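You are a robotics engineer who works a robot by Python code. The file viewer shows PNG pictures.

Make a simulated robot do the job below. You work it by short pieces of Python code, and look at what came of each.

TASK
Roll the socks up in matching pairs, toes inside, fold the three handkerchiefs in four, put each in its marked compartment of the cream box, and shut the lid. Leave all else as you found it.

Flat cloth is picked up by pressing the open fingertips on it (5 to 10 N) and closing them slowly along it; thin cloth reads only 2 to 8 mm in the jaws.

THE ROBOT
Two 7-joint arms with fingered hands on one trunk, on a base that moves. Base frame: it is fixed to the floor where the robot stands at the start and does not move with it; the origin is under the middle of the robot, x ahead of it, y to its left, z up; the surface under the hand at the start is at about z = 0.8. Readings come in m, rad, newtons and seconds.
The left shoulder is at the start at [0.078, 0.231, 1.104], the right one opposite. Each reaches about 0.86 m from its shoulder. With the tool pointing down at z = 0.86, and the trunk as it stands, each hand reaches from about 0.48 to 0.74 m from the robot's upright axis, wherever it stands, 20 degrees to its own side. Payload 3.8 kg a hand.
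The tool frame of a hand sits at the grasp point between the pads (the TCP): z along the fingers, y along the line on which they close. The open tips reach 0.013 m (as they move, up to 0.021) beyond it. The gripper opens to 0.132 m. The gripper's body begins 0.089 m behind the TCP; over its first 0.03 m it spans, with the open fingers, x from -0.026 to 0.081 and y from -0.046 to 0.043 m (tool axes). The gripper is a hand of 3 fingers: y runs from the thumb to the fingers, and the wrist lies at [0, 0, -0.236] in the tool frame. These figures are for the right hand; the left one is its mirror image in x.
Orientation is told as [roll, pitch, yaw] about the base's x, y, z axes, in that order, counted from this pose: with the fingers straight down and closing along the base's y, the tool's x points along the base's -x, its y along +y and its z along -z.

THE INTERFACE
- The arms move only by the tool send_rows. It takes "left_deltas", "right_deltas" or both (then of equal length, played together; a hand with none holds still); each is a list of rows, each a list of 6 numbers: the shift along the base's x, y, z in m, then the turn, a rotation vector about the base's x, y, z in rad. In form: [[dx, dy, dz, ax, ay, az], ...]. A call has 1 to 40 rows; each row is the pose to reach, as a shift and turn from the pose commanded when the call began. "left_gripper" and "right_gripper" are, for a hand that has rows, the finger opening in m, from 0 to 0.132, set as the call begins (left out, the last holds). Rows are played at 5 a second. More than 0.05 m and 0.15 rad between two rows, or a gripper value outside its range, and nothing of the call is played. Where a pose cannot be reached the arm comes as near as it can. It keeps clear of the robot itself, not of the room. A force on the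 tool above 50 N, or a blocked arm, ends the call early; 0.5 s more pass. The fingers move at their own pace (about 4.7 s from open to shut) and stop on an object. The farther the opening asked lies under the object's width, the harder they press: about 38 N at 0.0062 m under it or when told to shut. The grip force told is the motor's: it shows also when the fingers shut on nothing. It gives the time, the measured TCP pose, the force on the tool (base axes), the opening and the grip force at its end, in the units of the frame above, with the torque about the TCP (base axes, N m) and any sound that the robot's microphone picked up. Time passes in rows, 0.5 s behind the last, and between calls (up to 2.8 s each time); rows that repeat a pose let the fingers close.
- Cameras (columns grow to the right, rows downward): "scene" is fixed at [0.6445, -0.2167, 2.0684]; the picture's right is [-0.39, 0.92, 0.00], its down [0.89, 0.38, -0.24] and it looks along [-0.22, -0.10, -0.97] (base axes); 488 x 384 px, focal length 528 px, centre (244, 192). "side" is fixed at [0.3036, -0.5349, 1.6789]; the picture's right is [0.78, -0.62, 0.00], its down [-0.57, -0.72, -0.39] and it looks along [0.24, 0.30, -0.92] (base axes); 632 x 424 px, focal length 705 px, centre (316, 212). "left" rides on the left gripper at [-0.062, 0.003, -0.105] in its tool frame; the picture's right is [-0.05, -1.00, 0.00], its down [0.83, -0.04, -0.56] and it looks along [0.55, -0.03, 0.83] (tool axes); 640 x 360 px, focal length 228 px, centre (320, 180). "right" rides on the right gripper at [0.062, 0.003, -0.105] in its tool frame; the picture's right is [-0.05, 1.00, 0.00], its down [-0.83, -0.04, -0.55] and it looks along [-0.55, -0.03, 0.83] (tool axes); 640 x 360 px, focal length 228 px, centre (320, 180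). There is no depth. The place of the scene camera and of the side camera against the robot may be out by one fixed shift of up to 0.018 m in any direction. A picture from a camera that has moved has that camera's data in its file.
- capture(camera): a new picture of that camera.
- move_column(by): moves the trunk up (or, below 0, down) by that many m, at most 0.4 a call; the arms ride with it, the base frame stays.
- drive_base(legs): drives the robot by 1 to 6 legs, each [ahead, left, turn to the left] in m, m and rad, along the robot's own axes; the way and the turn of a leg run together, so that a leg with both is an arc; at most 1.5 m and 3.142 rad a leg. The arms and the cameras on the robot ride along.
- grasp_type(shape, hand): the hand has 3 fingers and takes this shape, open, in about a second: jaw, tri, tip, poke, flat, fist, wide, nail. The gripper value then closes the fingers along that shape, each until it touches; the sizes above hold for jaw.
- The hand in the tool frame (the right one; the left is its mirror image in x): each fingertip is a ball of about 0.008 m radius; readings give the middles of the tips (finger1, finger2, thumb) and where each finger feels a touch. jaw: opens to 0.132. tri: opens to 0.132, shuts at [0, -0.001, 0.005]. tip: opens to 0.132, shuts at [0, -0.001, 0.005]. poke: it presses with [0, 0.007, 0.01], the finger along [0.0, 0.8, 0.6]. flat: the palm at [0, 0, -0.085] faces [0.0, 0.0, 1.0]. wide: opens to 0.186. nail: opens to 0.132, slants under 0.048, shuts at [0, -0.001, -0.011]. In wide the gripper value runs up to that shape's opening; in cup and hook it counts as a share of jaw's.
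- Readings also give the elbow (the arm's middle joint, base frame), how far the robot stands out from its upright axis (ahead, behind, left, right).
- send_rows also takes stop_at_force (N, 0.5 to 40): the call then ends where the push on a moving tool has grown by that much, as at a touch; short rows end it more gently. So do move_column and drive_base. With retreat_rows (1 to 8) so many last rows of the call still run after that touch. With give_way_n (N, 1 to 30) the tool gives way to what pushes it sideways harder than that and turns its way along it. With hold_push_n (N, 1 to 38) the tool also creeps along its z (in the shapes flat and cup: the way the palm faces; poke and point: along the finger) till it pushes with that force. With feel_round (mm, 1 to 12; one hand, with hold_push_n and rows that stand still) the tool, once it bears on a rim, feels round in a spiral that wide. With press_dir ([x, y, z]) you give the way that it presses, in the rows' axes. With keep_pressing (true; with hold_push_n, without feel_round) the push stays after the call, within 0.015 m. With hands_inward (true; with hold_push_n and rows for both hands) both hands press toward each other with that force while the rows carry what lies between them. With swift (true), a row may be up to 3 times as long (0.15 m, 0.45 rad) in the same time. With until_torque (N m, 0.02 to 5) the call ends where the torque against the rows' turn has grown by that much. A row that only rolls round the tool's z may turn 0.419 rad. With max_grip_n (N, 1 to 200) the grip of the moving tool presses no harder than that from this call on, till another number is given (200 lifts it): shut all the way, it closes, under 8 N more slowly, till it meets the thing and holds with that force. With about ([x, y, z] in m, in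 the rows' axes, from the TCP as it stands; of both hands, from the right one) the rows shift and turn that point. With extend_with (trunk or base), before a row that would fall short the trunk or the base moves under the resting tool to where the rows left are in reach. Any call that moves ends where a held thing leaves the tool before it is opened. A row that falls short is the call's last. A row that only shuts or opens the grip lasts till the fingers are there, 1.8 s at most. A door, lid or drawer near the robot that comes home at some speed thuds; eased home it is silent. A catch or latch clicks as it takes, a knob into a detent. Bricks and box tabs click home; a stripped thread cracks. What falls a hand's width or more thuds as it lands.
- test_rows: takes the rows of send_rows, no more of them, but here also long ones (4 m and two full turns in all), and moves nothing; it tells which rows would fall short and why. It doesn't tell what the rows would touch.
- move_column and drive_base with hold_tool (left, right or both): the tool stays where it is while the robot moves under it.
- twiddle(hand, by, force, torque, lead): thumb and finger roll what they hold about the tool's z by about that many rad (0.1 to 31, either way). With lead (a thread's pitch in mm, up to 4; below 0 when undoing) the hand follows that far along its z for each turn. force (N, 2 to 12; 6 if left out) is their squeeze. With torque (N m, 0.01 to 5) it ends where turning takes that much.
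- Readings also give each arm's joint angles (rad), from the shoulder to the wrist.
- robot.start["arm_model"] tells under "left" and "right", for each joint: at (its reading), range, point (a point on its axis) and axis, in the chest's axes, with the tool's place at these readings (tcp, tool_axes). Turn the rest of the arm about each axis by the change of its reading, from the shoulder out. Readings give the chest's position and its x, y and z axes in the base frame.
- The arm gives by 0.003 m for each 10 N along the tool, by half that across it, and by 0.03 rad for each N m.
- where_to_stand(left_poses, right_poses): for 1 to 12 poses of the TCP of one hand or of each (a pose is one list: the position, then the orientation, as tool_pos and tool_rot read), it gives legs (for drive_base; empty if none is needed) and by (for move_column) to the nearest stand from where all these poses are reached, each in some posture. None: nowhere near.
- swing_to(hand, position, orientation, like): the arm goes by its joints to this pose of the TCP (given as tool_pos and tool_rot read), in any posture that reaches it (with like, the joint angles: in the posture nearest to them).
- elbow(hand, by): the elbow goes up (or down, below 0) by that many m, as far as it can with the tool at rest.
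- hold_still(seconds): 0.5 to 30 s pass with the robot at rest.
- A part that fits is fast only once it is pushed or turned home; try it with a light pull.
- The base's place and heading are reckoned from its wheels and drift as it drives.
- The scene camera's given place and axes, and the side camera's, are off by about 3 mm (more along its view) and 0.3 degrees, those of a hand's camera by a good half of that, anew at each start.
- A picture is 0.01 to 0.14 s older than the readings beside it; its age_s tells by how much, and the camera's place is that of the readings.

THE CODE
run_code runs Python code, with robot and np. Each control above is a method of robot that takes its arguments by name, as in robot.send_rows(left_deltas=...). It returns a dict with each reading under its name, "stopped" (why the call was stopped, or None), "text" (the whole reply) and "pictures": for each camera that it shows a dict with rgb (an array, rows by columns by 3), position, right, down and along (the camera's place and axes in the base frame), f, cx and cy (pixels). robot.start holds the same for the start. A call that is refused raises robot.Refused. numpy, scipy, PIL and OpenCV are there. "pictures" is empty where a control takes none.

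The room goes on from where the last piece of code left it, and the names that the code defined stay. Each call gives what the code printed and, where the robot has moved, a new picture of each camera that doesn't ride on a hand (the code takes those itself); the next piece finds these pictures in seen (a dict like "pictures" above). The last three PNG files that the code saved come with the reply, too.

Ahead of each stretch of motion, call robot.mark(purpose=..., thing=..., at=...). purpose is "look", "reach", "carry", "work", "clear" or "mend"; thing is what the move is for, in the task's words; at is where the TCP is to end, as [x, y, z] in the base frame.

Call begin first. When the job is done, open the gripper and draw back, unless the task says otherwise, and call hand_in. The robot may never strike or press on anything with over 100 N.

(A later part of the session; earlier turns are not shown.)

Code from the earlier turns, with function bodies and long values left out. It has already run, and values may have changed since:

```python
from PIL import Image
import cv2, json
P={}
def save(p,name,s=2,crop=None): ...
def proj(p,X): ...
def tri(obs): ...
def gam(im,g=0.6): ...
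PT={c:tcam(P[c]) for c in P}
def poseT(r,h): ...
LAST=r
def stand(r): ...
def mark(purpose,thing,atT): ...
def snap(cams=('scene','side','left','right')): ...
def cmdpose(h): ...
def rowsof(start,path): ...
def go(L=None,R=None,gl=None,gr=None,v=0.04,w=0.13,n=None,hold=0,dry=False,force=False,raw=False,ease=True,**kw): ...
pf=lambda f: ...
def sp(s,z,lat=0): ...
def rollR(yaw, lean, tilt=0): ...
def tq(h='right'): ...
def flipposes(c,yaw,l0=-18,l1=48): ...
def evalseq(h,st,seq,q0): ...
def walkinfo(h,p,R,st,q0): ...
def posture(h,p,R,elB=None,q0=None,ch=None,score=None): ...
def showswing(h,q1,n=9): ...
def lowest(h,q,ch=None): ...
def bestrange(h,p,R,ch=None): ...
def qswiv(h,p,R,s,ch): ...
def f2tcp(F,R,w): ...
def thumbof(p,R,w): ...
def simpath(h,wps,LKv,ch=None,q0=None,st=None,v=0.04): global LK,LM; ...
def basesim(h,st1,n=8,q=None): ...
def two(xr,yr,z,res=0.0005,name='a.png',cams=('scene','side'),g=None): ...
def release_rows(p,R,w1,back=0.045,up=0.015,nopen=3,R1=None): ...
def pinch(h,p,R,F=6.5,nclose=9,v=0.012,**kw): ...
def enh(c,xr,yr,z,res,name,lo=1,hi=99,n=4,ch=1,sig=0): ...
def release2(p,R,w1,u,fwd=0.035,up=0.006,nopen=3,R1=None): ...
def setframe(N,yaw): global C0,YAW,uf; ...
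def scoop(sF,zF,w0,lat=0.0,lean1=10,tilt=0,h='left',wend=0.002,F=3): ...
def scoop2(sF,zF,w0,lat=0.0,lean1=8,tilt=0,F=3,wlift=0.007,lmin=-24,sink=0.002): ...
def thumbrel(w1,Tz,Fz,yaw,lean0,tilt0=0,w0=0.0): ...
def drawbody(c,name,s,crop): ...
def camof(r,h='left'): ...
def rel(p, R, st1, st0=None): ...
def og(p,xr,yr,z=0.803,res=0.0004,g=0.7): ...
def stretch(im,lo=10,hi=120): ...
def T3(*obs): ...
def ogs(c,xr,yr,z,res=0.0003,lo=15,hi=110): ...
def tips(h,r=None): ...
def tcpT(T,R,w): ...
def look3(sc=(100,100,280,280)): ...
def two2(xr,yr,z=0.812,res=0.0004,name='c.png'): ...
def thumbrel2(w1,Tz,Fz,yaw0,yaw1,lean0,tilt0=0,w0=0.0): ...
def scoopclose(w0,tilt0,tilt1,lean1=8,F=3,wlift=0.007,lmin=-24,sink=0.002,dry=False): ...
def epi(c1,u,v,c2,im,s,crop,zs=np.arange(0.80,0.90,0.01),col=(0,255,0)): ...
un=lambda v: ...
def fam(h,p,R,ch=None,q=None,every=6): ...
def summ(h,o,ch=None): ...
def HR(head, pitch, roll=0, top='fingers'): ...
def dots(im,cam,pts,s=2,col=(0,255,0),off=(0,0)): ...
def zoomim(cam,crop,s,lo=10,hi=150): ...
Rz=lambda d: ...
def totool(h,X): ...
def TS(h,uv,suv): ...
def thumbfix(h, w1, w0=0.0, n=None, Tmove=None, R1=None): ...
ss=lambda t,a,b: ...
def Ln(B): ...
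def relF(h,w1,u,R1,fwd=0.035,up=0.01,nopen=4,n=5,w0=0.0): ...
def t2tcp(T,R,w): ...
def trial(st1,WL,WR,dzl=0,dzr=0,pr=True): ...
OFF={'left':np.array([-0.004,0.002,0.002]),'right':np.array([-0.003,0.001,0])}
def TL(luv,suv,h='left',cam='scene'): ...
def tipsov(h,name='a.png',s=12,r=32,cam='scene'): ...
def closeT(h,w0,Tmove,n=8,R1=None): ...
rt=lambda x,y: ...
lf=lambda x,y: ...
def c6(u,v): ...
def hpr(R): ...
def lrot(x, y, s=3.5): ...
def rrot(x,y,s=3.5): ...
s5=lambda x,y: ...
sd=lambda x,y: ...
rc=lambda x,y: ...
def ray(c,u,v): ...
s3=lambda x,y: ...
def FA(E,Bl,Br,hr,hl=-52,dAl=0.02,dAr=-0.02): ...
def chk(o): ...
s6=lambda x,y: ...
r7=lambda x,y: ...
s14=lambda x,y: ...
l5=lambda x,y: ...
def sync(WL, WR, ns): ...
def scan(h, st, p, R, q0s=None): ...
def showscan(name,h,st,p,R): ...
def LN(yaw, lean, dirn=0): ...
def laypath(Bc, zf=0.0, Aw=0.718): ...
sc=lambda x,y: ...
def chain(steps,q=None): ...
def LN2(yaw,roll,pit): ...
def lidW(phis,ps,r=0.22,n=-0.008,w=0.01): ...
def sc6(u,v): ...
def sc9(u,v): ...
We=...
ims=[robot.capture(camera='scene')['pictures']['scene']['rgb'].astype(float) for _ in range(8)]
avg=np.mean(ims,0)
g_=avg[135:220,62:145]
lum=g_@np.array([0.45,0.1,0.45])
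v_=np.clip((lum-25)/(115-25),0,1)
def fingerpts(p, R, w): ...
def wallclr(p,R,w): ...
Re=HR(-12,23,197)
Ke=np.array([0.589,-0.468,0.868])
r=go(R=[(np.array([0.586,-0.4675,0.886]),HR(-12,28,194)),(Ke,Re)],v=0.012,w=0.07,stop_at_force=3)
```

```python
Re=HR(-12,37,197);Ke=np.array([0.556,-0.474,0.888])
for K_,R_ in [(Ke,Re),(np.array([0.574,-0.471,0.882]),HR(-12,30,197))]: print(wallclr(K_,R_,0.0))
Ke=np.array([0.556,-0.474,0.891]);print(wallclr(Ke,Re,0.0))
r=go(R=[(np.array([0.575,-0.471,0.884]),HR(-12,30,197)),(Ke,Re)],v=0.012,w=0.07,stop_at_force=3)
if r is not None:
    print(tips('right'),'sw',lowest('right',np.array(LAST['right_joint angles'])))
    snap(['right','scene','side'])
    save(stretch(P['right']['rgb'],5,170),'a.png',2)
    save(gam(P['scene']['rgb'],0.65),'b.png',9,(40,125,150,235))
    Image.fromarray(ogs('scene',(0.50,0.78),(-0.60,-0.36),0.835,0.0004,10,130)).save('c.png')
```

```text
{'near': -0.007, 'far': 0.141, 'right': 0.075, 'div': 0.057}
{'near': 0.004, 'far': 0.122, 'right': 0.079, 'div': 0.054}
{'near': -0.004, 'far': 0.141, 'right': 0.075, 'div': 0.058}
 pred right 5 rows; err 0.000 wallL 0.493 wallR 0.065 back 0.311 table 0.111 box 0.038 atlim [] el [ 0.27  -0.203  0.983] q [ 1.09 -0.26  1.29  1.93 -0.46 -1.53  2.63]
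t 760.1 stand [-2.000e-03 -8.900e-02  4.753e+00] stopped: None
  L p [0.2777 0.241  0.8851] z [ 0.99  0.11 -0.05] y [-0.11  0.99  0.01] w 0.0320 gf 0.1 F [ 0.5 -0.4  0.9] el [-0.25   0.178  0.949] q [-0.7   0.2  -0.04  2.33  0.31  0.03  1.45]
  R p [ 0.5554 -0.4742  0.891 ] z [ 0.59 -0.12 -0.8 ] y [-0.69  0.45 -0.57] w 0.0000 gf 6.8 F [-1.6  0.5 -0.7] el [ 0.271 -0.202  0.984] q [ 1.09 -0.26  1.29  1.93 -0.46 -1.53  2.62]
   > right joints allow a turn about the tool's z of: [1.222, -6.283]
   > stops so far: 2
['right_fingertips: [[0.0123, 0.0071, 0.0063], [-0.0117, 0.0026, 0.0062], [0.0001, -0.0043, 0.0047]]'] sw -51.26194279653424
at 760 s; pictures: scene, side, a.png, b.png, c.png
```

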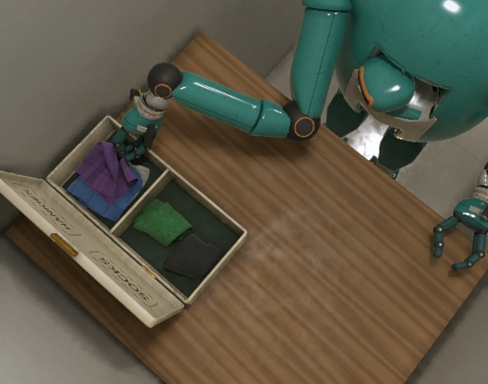

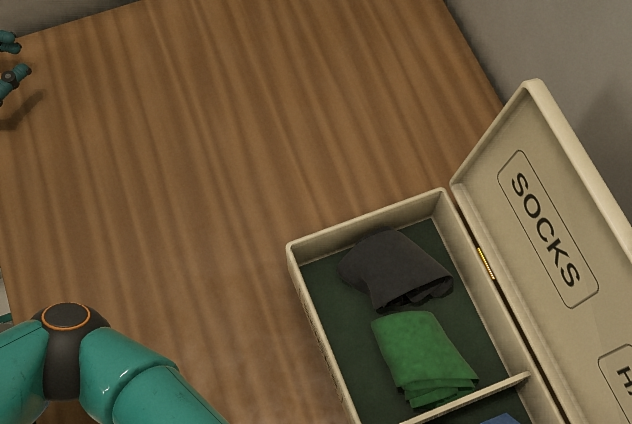

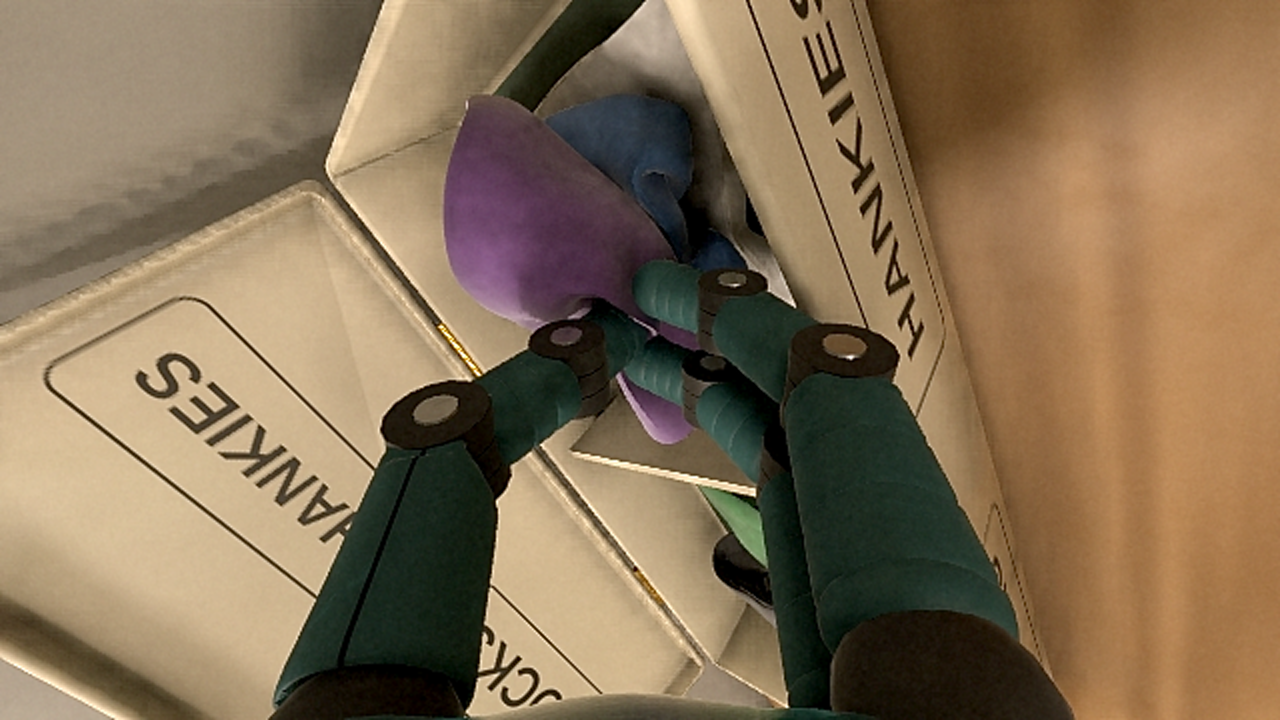

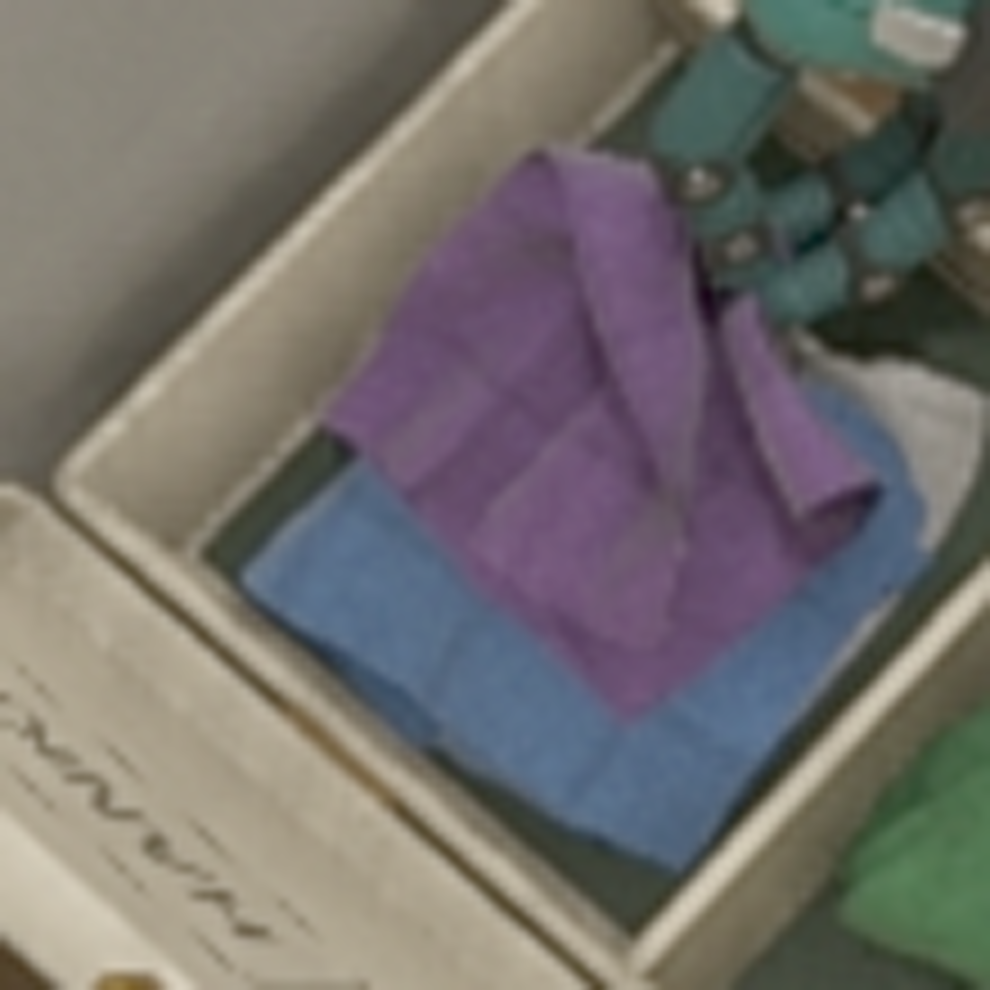

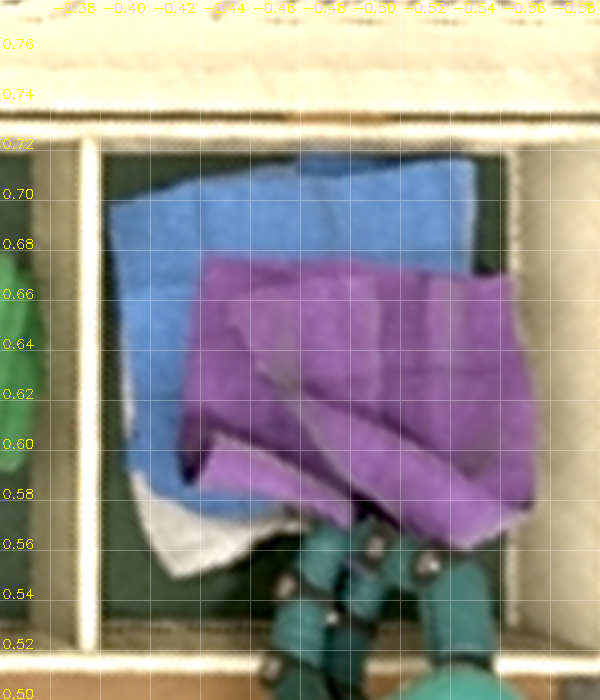

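```python
mark('clear','purple handkerchief',[0.555,-0.475,0.935])
p_,R_=cmdpose('right');F_=p_+R_@np.array([0,0.004,0.005])+np.array([0.001,0,0.001]);rows=[]
for k in range(5):
    w_=min(0.028,0.0056*(k+0.9));rows.append((F_-R_@np.array([0,w_/2+0.005,0.005]),R_))
pe=rows[-1][0]
for t in (0.12,0.4,0.72,0.93,1.0): rows.append((pe+np.array([-0.012,0.004,0.042])*t,R_))
print([wallclr(a,b,min(0.028,0.0056*(i+0.9)))['near'] for i,(a,b) in enumerate(rows)])
r=go(R=rows,raw=True,gr=0.028)
if r is not None:
    print(tips('right'),'sw',lowest('right',np.array(LAST['right_joint angles'])))
    snap(['right','scene','side'])
    save(stretch(P['right']['rgb'],5,170),'a.png',2)
    save(gam(P['scene']['rgb'],0.65),'b.png',9,(40,125,150,235))
    Image.fromarray(ogs('scene',(0.50,0.78),(-0.60,-0.36),0.835,0.0004,10,130)).save('c.png')
```

```text
[-0.002, -0.002, -0.001, -0.001, -0.001, 0.003, 0.011, 0.023, 0.03, 0.033]
 pred right 10 rows; err 0.000 wallL 0.495 wallR 0.058 back 0.351 table 0.114 box 0.051 atlim [] el [ 0.29  -0.208  1.004] q [ 1.16 -0.21  1.25  1.97 -0.53 -1.65  2.62]
   alt right elbow B range -0.23 -0.207 end [ 0.278 -0.23   0.978] ok True
t 762.5 stand [-2.000e-03 -8.900e-02  4.753e+00] stopped: None
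  L p [0.2777 0.241  0.8851] z [ 0.99  0.11 -0.05] y [-0.11  0.99  0.01] w 0.0320 gf 0.1 F [ 0.6 -0.6  1. ] el [-0.25   0.178  0.949] q [-0.7   0.2  -0.04  2.33  0.31  0.03  1.45]
  R p [ 0.5546 -0.4775  0.9426] z [ 0.59 -0.12 -0.8 ] y [-0.69  0.45 -0.57] w 0.0279 gf 0.1 F [-1.6  0.5 -0.4] el [ 0.289 -0.21   1.002] q [ 1.16 -0.2   1.24  1.97 -0.52 -1.66  2.63]
   > right joints allow a turn about the tool's z of: [1.222, -6.283]
   > stops so far: 2
['right_fingertips: [[0.0121, 0.0216, 0.005], [-0.0122, 0.0213, 0.0048], [0.0006, -0.0226, 0.0045]]'] sw -49.98886560862833
at 763 s; pictures: scene, side, a.png, b.png, c.png
```

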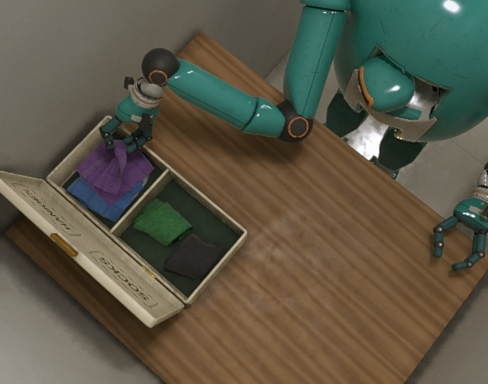

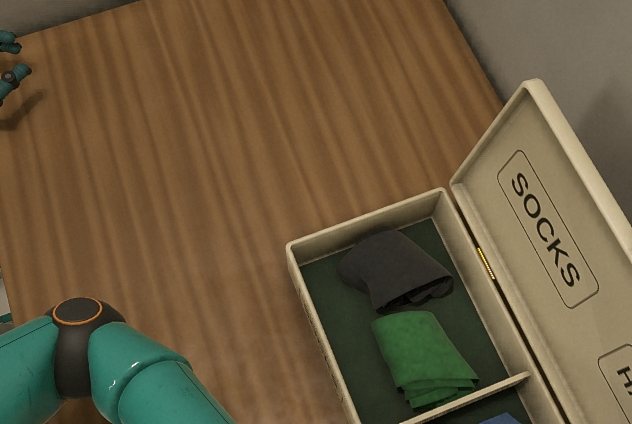

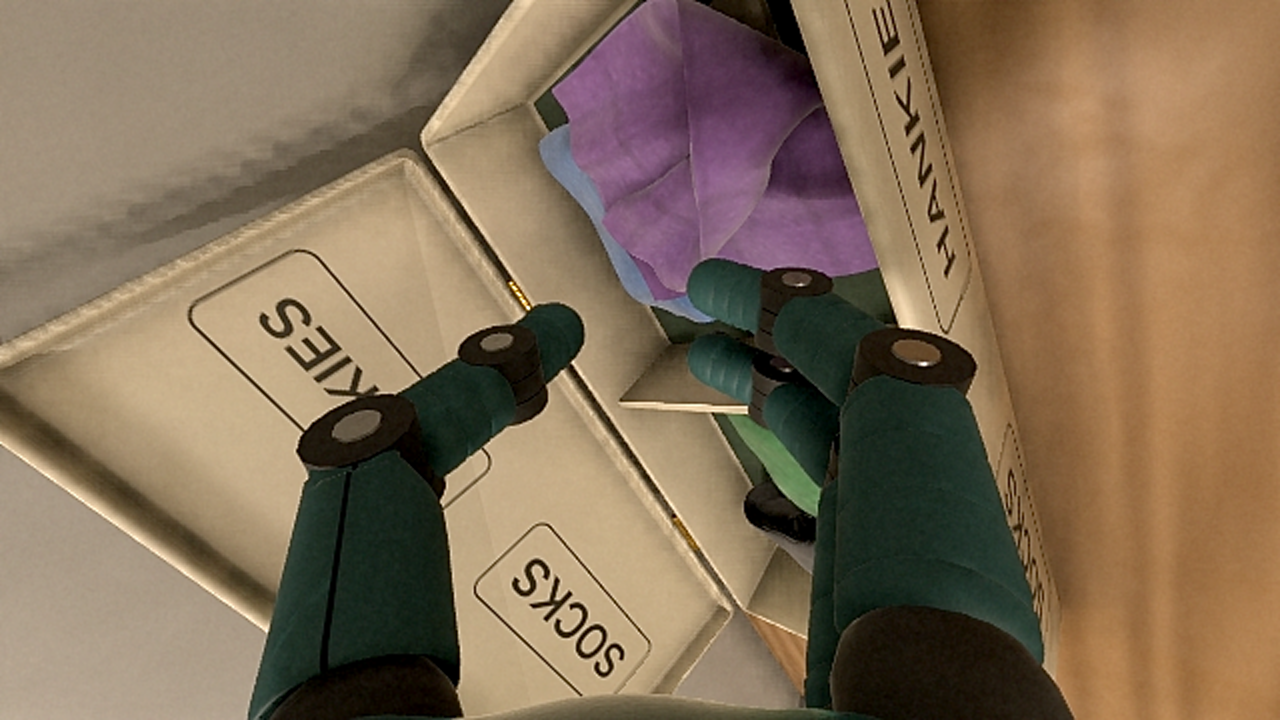

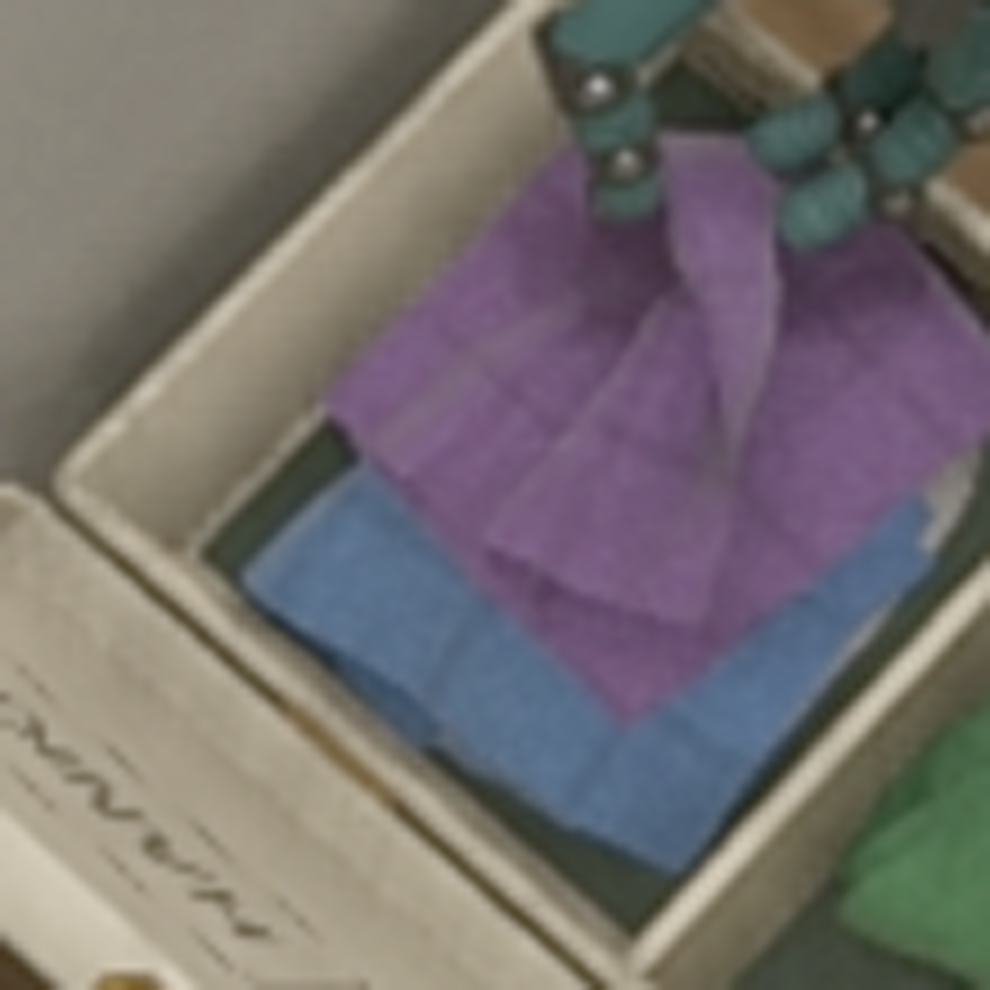

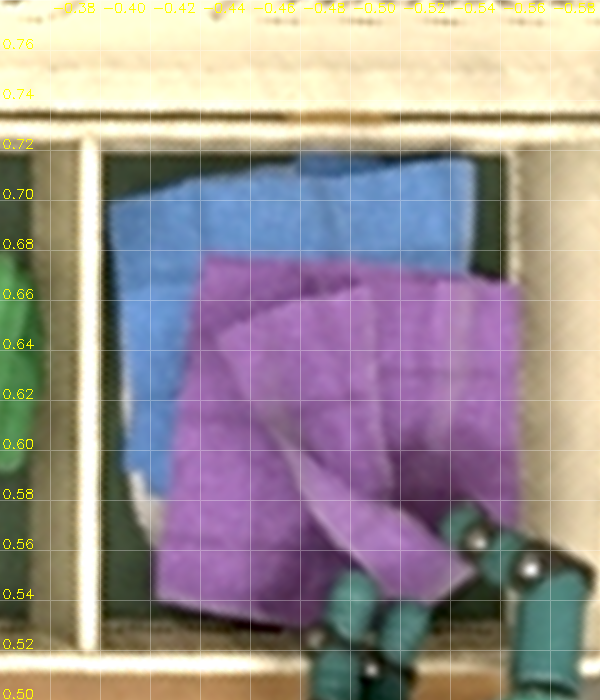

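```python
save(gam(P['right']['rgb'],0.6),'a.png',6,(260,0,450,170))
def offs(c):
    return c
for nm,a,b in [('far-left corner',sc9(628,722),(660/2,300/2)),('far-right corner',sc9(328,408),(553/2,88/2)),('fold far end',sc9(487,545),(603/2,222/2)),('flap corner',sc9(706,620),(655/2,270/2)),('fold meets spine',sc9(678,288),(688/2,157/2)),('blue far right',sc9(245,580),(540/2,148/2)),('cone tip',sc9(733,470),(705/2,258/2))]:
    p1=dict(PT['scene']);p1['position']=np.array(PT['scene']['position'])+OFF['right']
    X,e=tri([(p1,)+a,(PT['right'],)+b]);print(nm,X.round(4),[np.round(x,1) for x in e])
```

```text
far-left corner [ 0.6685 -0.4373  0.8278] [array([1.5, 0.2]), array([-2.5, -1.1])]
far-right corner [ 0.6594 -0.5627  0.8261] [array([0.5, 0.3]), array([-1. , -0.8])]
fold far end [ 0.659  -0.4955  0.8433] [array([0.8, 0.2]), array([-1.5, -0.8])]
flap corner [ 0.6417 -0.45    0.8348] [array([-4. , -0.7]), array([7.6, 3.9])]
fold meets spine [ 0.5768 -0.503   0.8594] [array([-0.7, -0.2]), array([2.1, 1.2])]
blue far right [ 0.7082 -0.5486  0.8147] [array([1.3, 0.7]), array([-2.4, -1.7])]
cone tip [ 0.6026 -0.4598  0.8476] [array([0., 0.]), array([0., 0.])]
at 763 s; pictures: a.png
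```

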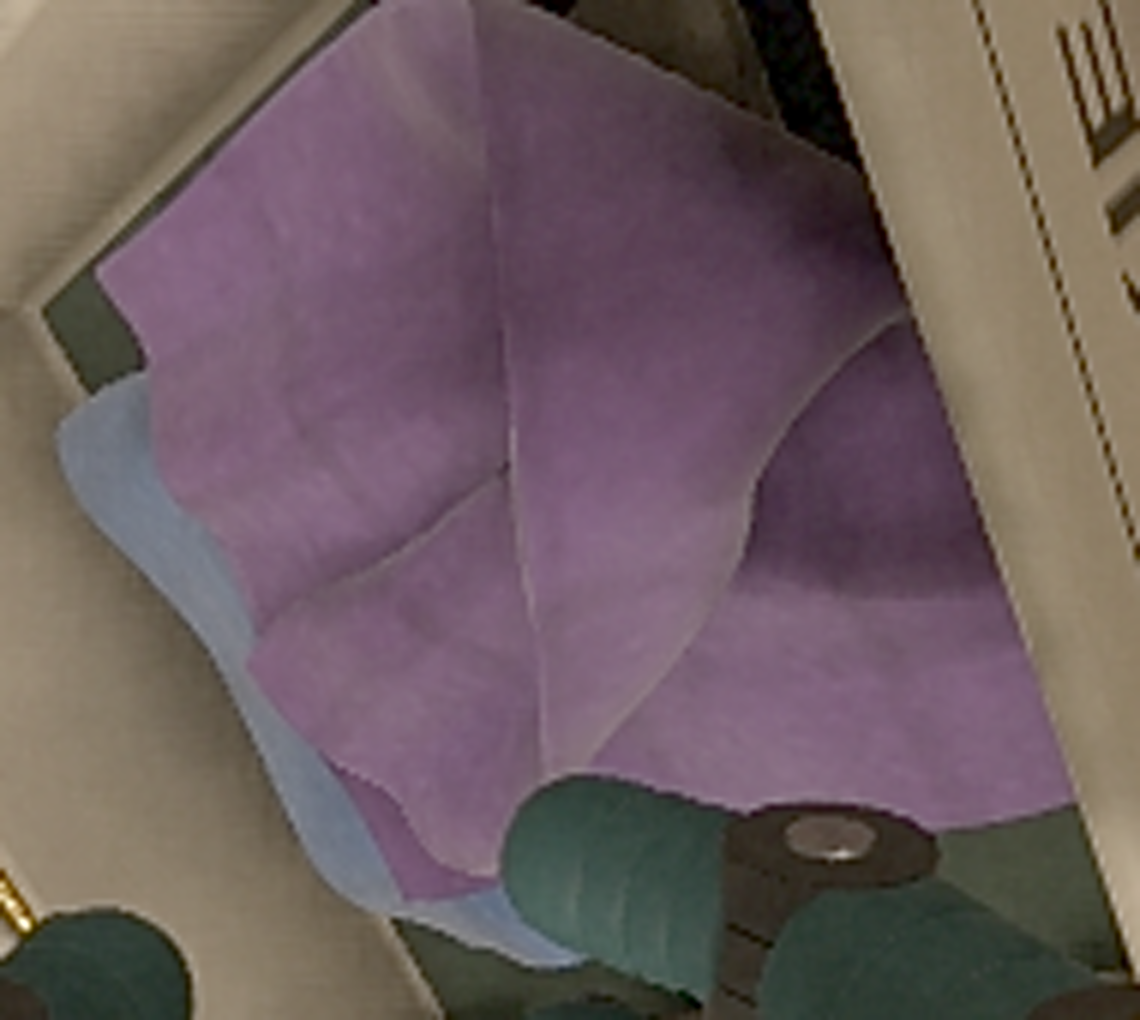

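```python
Rs_=LN2(0,8,13)   # leaning 13 deg forward, 8 deg to the right
print(Rs_.round(2))
Wt=[(np.array([0.57,-0.455,0.955]),HR(-9,40,135)),(np.array([0.59,-0.435,0.95]),HR(-8,38,70)),(np.array([0.608,-0.424,0.915]),HR(-8,28,14)),(np.array([0.618,-0.421,0.875]),LN2(0,7,18))]
Ws0=[(np.array([0.622,-0.421,0.8425]),Rs_)]
Ws=[(np.array([0.624,-0.46,0.8435]),Rs_),(np.array([0.629,-0.50,0.849]),Rs_),(np.array([0.634,-0.537,0.849]),LN2(0,12,13))]
chain([('turn',stand(LAST),Wt,0),('down',stand(LAST),Ws0,0),('sweep',stand(LAST),Ws,0)])
for a,b in Wt[-1:]+Ws0+Ws: print(wallclr(a,b,0.0))
```

```text
[[ 0.02  0.97  0.22]
 [ 0.99  0.02 -0.14]
 [-0.14  0.22 -0.96]]
turn LK 1.0 sw0 -50 True err 0.0002 elB -0.430..-0.215 sw 25 q2min -0.20 q4 1.38..1.97 q6 -1.82..-1.67 q7 0.13..2.59 qend [ 0.82  0.51  0.05  1.38  0.3  -1.77  0.13] wallR 0.059 row 0/30 sph 2
turn LK 0.0 sw0 -50 True err 0.0002 elB -0.412..-0.213 sw 18 q2min -0.20 q4 1.39..1.98 q6 -1.82..-1.66 q7 0.05..2.58 qend [ 0.82  0.44  0.14  1.39  0.2  -1.79  0.05] wallR 0.059 row 0/30 sph 2
down LK 1.0 sw0 18 True err 0.0000 elB -0.409..-0.405 sw 19 q2min 0.43 q4 1.22..1.31 q6 -1.77..-1.75 q7 0.05..0.05 qend [ 0.87  0.43  0.1   1.22  0.19 -1.75  0.05] wallR 0.126 row 0/2 sph 5
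down LK 0.0 sw0 18 True err 0.0000 elB -0.408..-0.404 sw 18 q2min 0.43 q4 1.22..1.31 q6 -1.77..-1.75 q7 0.04..0.05 qend [ 0.87  0.43  0.11  1.22  0.18 -1.75  0.04] wallR 0.127 row 0/2 sph 5
sweep LK 1.0 sw0 18 True err 0.0002 elB -0.450..-0.413 sw 22 q2min 0.46 q4 1.00..1.20 q6 -1.74..-1.61 q7 -0.12..0.01 qend [ 0.9   0.6   0.16  1.    0.22 -1.61 -0.12] wallR 0.044 row 3/4 sph 0
sweep LK 0.0 sw0 18 True err 0.0002 elB -0.450..-0.413 sw 22 q2min 0.46 q4 1.00..1.20 q6 -1.74..-1.61 q7 -0.12..0.01 qend [ 0.9   0.6   0.16  1.    0.22 -1.61 -0.12] wallR 0.044 row 3/4 sph 0
{'near': 0.044, 'far': 0.07, 'right': 0.125, 'div': 0.019}
{'near': 0.046, 'far': 0.059, 'right': 0.125, 'div': 0.014}
{'near': 0.048, 'far': 0.057, 'right': 0.086, 'div': 0.053}
{'near': 0.053, 'far': 0.053, 'right': 0.046, 'div': 0.093}
{'near': 0.058, 'far': 0.048, 'right': 0.008, 'div': 0.125}
at 763 s; pictures: none, as the robot has not moved
```

```python
mark('mend','purple handkerchief',[0.622,-0.421,0.8435])
r=go(R=Wt+[(np.array([0.621,-0.421,0.855]),Rs_)],gr=0.0,w=0.14,v=0.03,max_grip_n=5)
if r is not None:
    print(tips('right'),'sw',lowest('right',np.array(LAST['right_joint angles'])))
    snap(['right','scene','side'])
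    save(stretch(P['right']['rgb'],5,170),'a.png',2)
    save(gam(P['scene']['rgb'],0.65),'b.png',9,(40,125,150,235))
```

```text
pred right 29 rows; err 0.000 wallL 0.501 wallR 0.062 back 0.257 table 0.058 box 0.026 atlim [] el [ 0.287 -0.406  0.982] q [ 0.87  0.44  0.12  1.26  0.19 -1.79  0.04]
   alt right elbow B range -0.427 -0.213 end [ 0.286 -0.422  0.989] ok True
 test: ['right hand would fall short: row 24, 25, 26, 27, 28, 29 (row 24: joint 3, 7 at its end (1 is at the shoulder); short by 0.003 m and 2.164 rad; another posture of the arm reaches the last pose; with extend_with the robot looks for a place from which the rows are in reach)']
NOT SENT
at 763 s; pictures: scene, side
```

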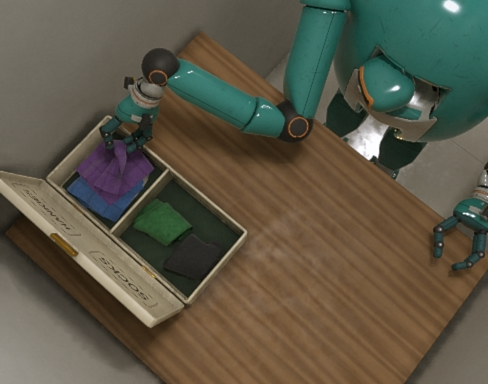

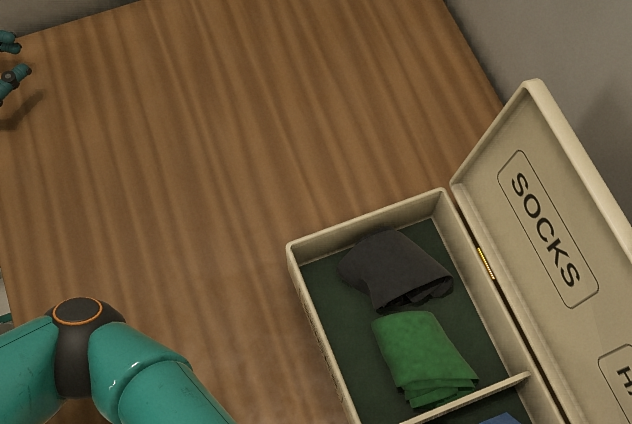

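```python
_rowsof=rowsof
def rowsof(st,path):
    rows=[list(x) for x in _rowsof(st,path)];prev=np.zeros(3)
    for x in rows:
        v=np.array(x[3:]);a=np.linalg.norm(v)
        if a>1e-6:
            alt=v*(a-2*np.pi)/a
            if np.linalg.norm(alt-prev)<np.linalg.norm(v-prev): v=alt
        x[3:]=[float(y) for y in v];prev=v
    return rows
r=go(R=Wt+[(np.array([0.621,-0.421,0.855]),Rs_)],gr=0.0,w=0.14,v=0.03,max_grip_n=5)
if r is not None:
    print(tips('right'),'sw',lowest('right',np.array(LAST['right_joint angles'])))
    snap(['right','scene','side'])
    save(stretch(P['right']['rgb'],5,170),'a.png',2)
    save(gam(P['scene']['rgb'],0.65),'b.png',9,(40,125,150,235))
```

```text
 pred right 29 rows; err 0.000 wallL 0.501 wallR 0.062 back 0.257 table 0.058 box 0.026 atlim [] el [ 0.287 -0.406  0.982] q [ 0.87  0.44  0.12  1.26  0.19 -1.79  0.04]
   alt right elbow B range -0.427 -0.213 end [ 0.286 -0.422  0.989] ok True
t 768.8 stand [-2.000e-03 -8.900e-02  4.753e+00] stopped: None
  L p [0.2776 0.241  0.8851] z [ 0.99  0.11 -0.05] y [-0.11  0.99  0.01] w 0.0320 gf 0.0 F [ 0.5 -0.4  1.2] el [-0.25   0.178  0.949] q [-0.7   0.2  -0.04  2.33  0.31  0.03  1.45]
  R p [ 0.6211 -0.4217  0.8551] z [ 0.22 -0.13 -0.97] y [0.98 0.02 0.22] w 0.0000 gf 3.0 F [-1.2  0.1  0. ] el [ 0.287 -0.406  0.983] q [ 0.87  0.44  0.12  1.25  0.19 -1.79  0.04]
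   > right joints allow a turn about the tool's z of: [3.665, -3.491]
   > stops so far: 2
['right_fingertips: [[0.0118, 0.0055, 0.005], [-0.0121, 0.0037, 0.0048], [0.0003, -0.0057, 0.0041]]'] sw 18.45138377065232
at 769 s; pictures: scene, side, a.png, b.png
```

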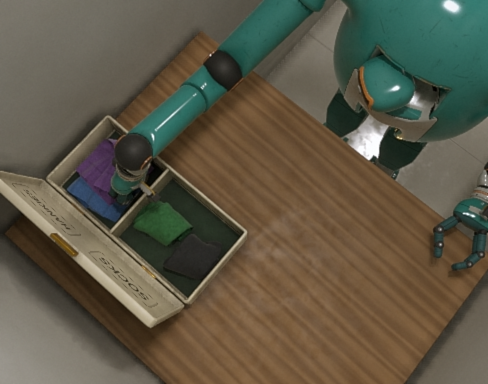

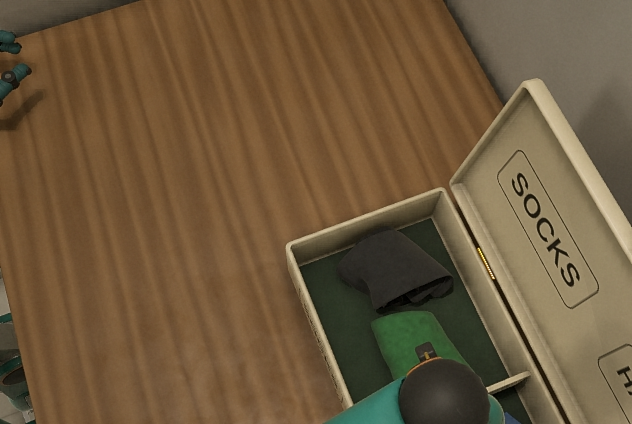

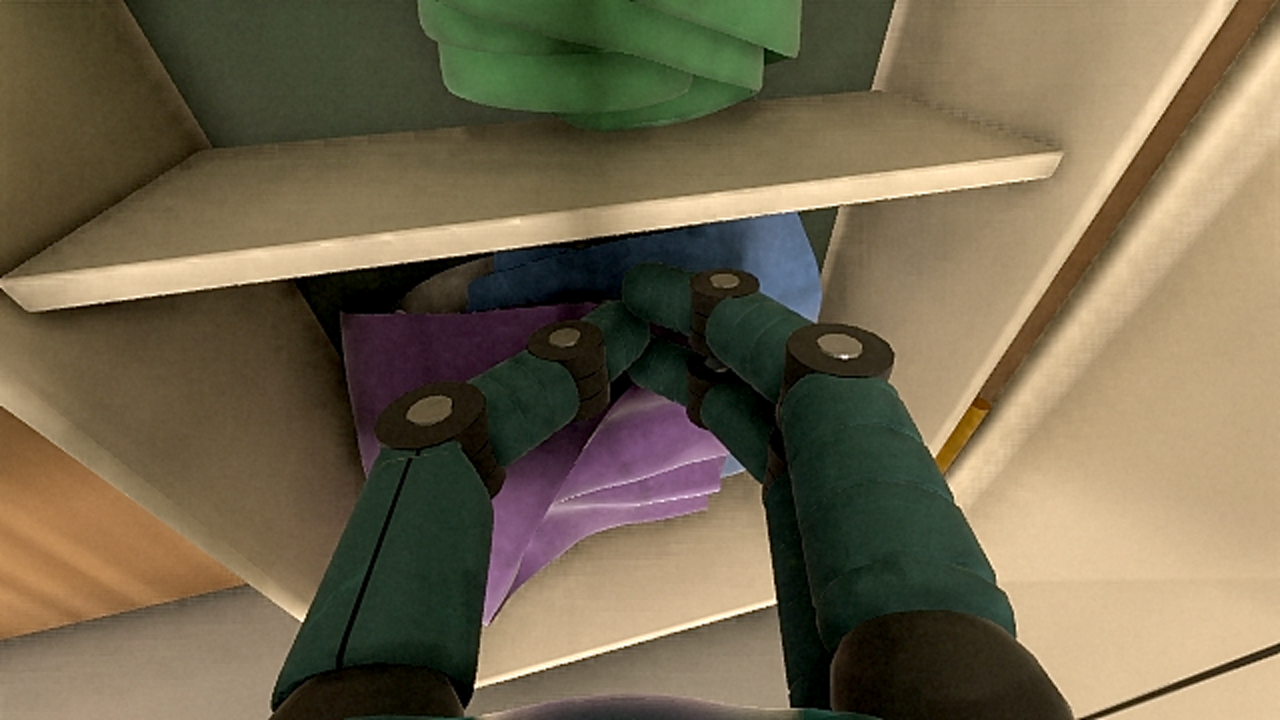

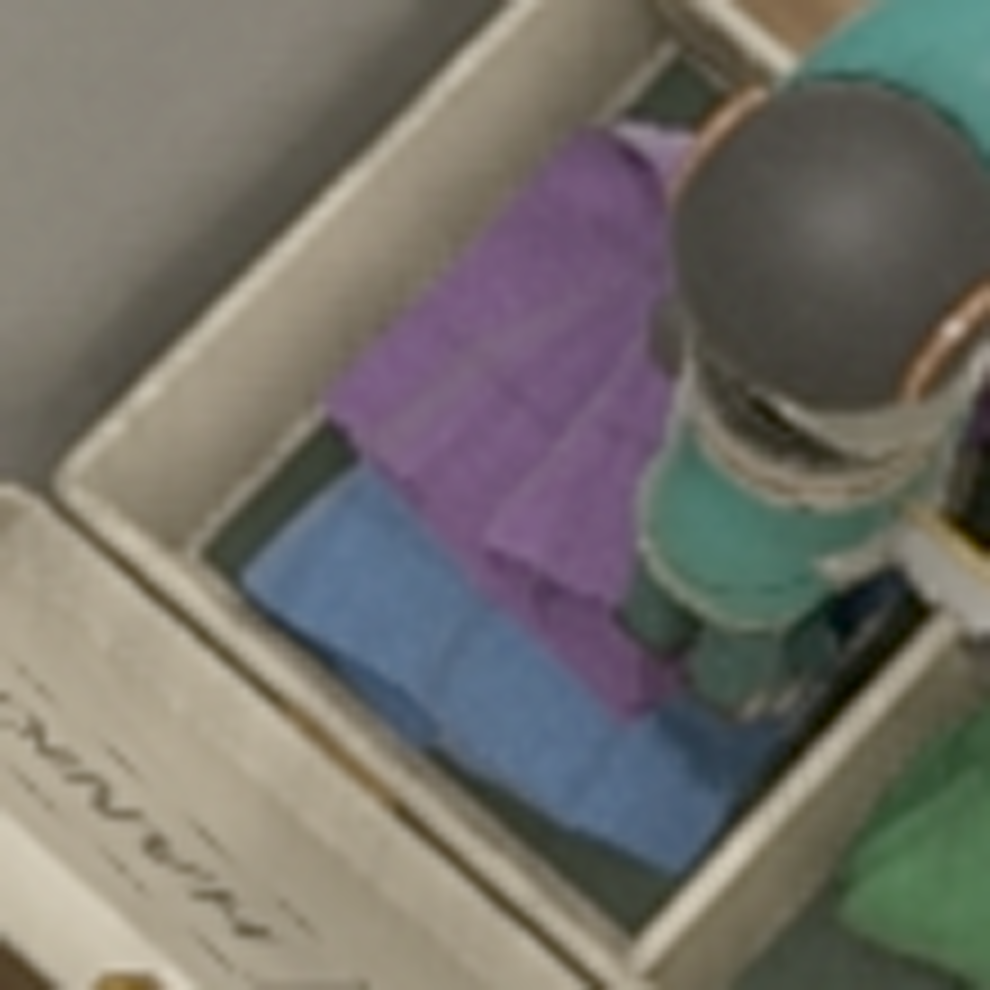

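```python
ps=dict(PT['scene']);ps['position']=np.array(PT['scene']['position'])+OFF['right']
# left edge in the scene picture: ortho points at z=0.835
E1=proj(PT['scene'],np.array([0.677,-0.441,0.835]));E2=proj(PT['scene'],np.array([0.541,-0.4228,0.835]))
o1,d1=ray(ps,*E1);o2,d2=ray(ps,*E2);nrm=np.cross(d1,d2)
for px in [(343,313),(410,314),(470,312),(530,307),(588,303)]:
    o,d=ray(PT['right'],px[0]/2,px[1]/2);t=((o1-o)@nrm)/(d@nrm);print(px,(o+t*d).round(4))
p_,R_=poseT(LAST,'right')
for t in LAST['right_fingertips']: print((p_+R_@np.array(t)).round(4))
save(gam(P['right']['rgb'],0.5),'a.png',5,(160,100,420,320))
```

```text
(343, 313) [ 0.5365 -0.4249  0.8168]
(410, 314) [ 0.5562 -0.4261  0.8213]
(470, 312) [ 0.5736 -0.4281  0.8221]
(530, 307) [ 0.5917 -0.4315  0.8194]
(588, 303) [ 0.6109 -0.4347  0.8175]
[ 0.6277 -0.4105  0.8499]
[ 0.6256 -0.4342  0.8529]
[ 0.6164 -0.422   0.8498]
at 769 s; pictures: a.png
```

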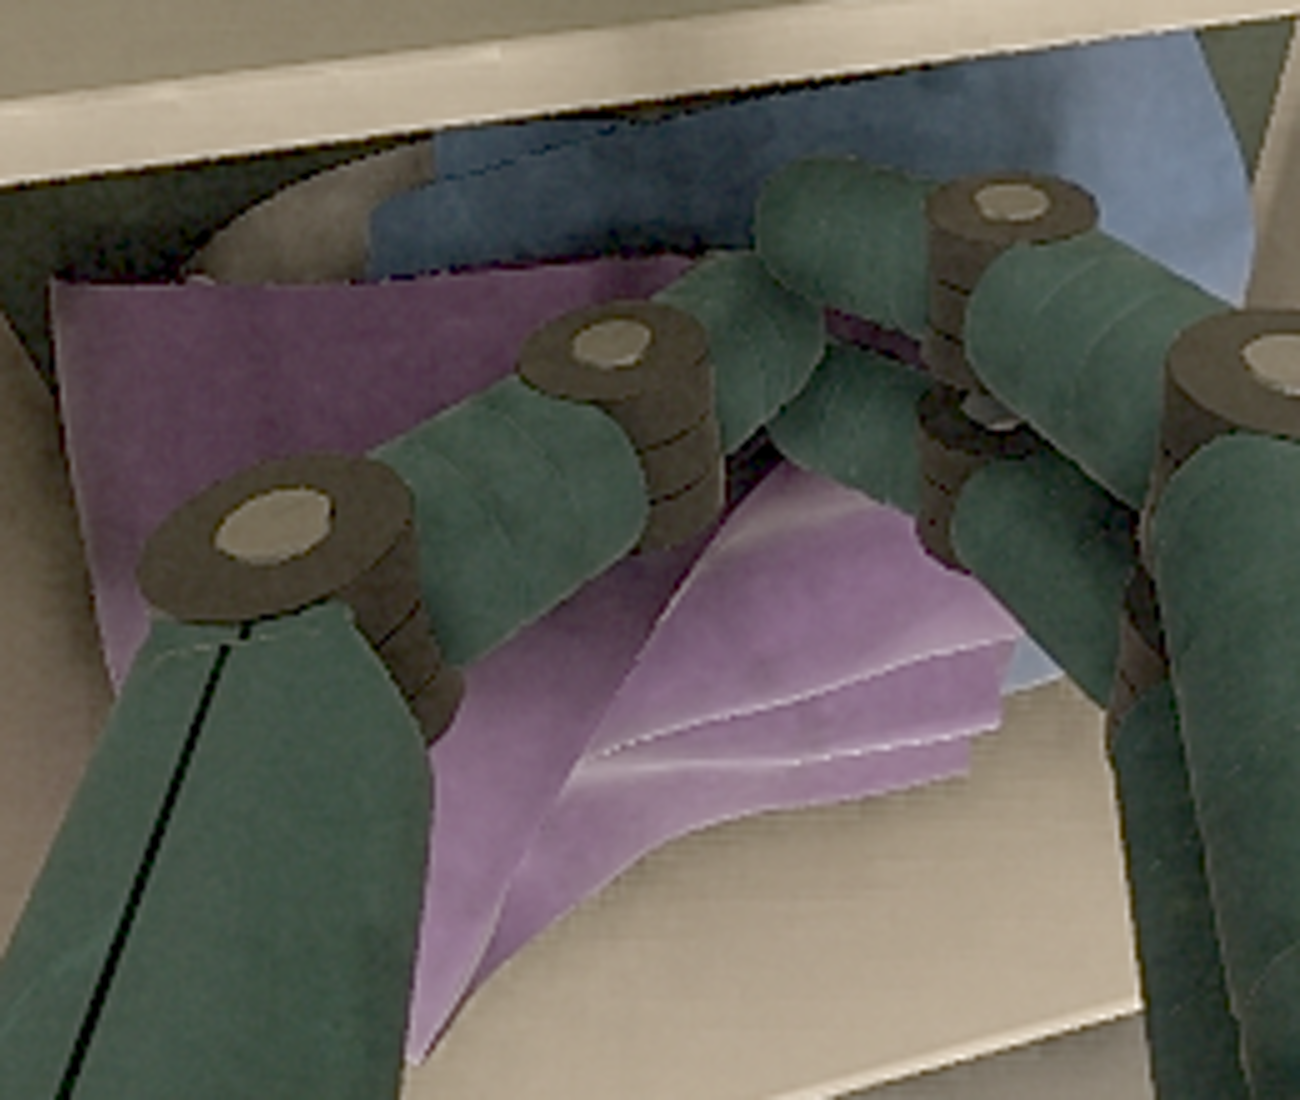

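```python
mark('mend','purple handkerchief',[0.632,-0.535,0.85])
Ws=[(np.array([0.614,-0.425,0.8445]),LN2(0,4,13)),(np.array([0.613,-0.445,0.8425]),LN2(0,3,13)),(np.array([0.617,-0.475,0.845]),LN2(0,5,13)),(np.array([0.625,-0.505,0.849]),LN2(0,8,13)),(np.array([0.632,-0.535,0.850]),LN2(0,12,13))]
print([min(wallclr(a,b,0.0).values()) for a,b in Ws])
ok,o=simpath('right',Ws,1.0);print(summ('right',o),chk(o))
r=go(R=Ws,v=0.011,w=0.06,force=True)
if r is not None:
    snap(['right','scene','side'])
    save(stretch(P['right']['rgb'],5,170),'a.png',2)
    save(gam(P['scene']['rgb'],0.65),'b.png',9,(40,125,150,235))
```

```text
[0.021, 0.037, 0.041, 0.041, 0.01]
err 0.0002 elB -0.451..-0.411 sw 23 q2min 0.44 q4 1.03..1.27 q6 -1.78..-1.63 q7 -0.11..0.03 qend [ 0.89  0.6   0.16  1.03  0.23 -1.63 -0.11] wallR 0.046 row 4/5 sph 0
 pred right 13 rows; err 0.000 wallL 0.667 wallR 0.046 back 0.246 table 0.101 box 0.015 atlim [] el [ 0.29 -0.45  1.01] q [ 0.89  0.6   0.17  1.03  0.22 -1.63 -0.12]
t 773.1 stand [-2.000e-03 -8.900e-02  4.753e+00] stopped: None
  L p [0.2776 0.241  0.8851] z [ 0.99  0.11 -0.05] y [-0.11  0.99  0.01] w 0.0320 gf 0.1 F [ 0.7 -0.5  1.2] el [-0.25   0.178  0.949] q [-0.7   0.2  -0.04  2.33  0.31  0.03  1.45]
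  R p [ 0.6317 -0.5347  0.8501] z [ 0.22 -0.21 -0.95] y [0.97 0.02 0.22] w 0.0000 gf 5.2 F [-1.4  0.4 -0.4] el [ 0.289 -0.45   1.01 ] q [ 0.88  0.6   0.16  1.04  0.21 -1.64 -0.11]
   > right joints allow a turn about the tool's z of: [3.665, -3.142]
   > stops so far: 2
at 773 s; pictures: scene, side, a.png, b.png
```

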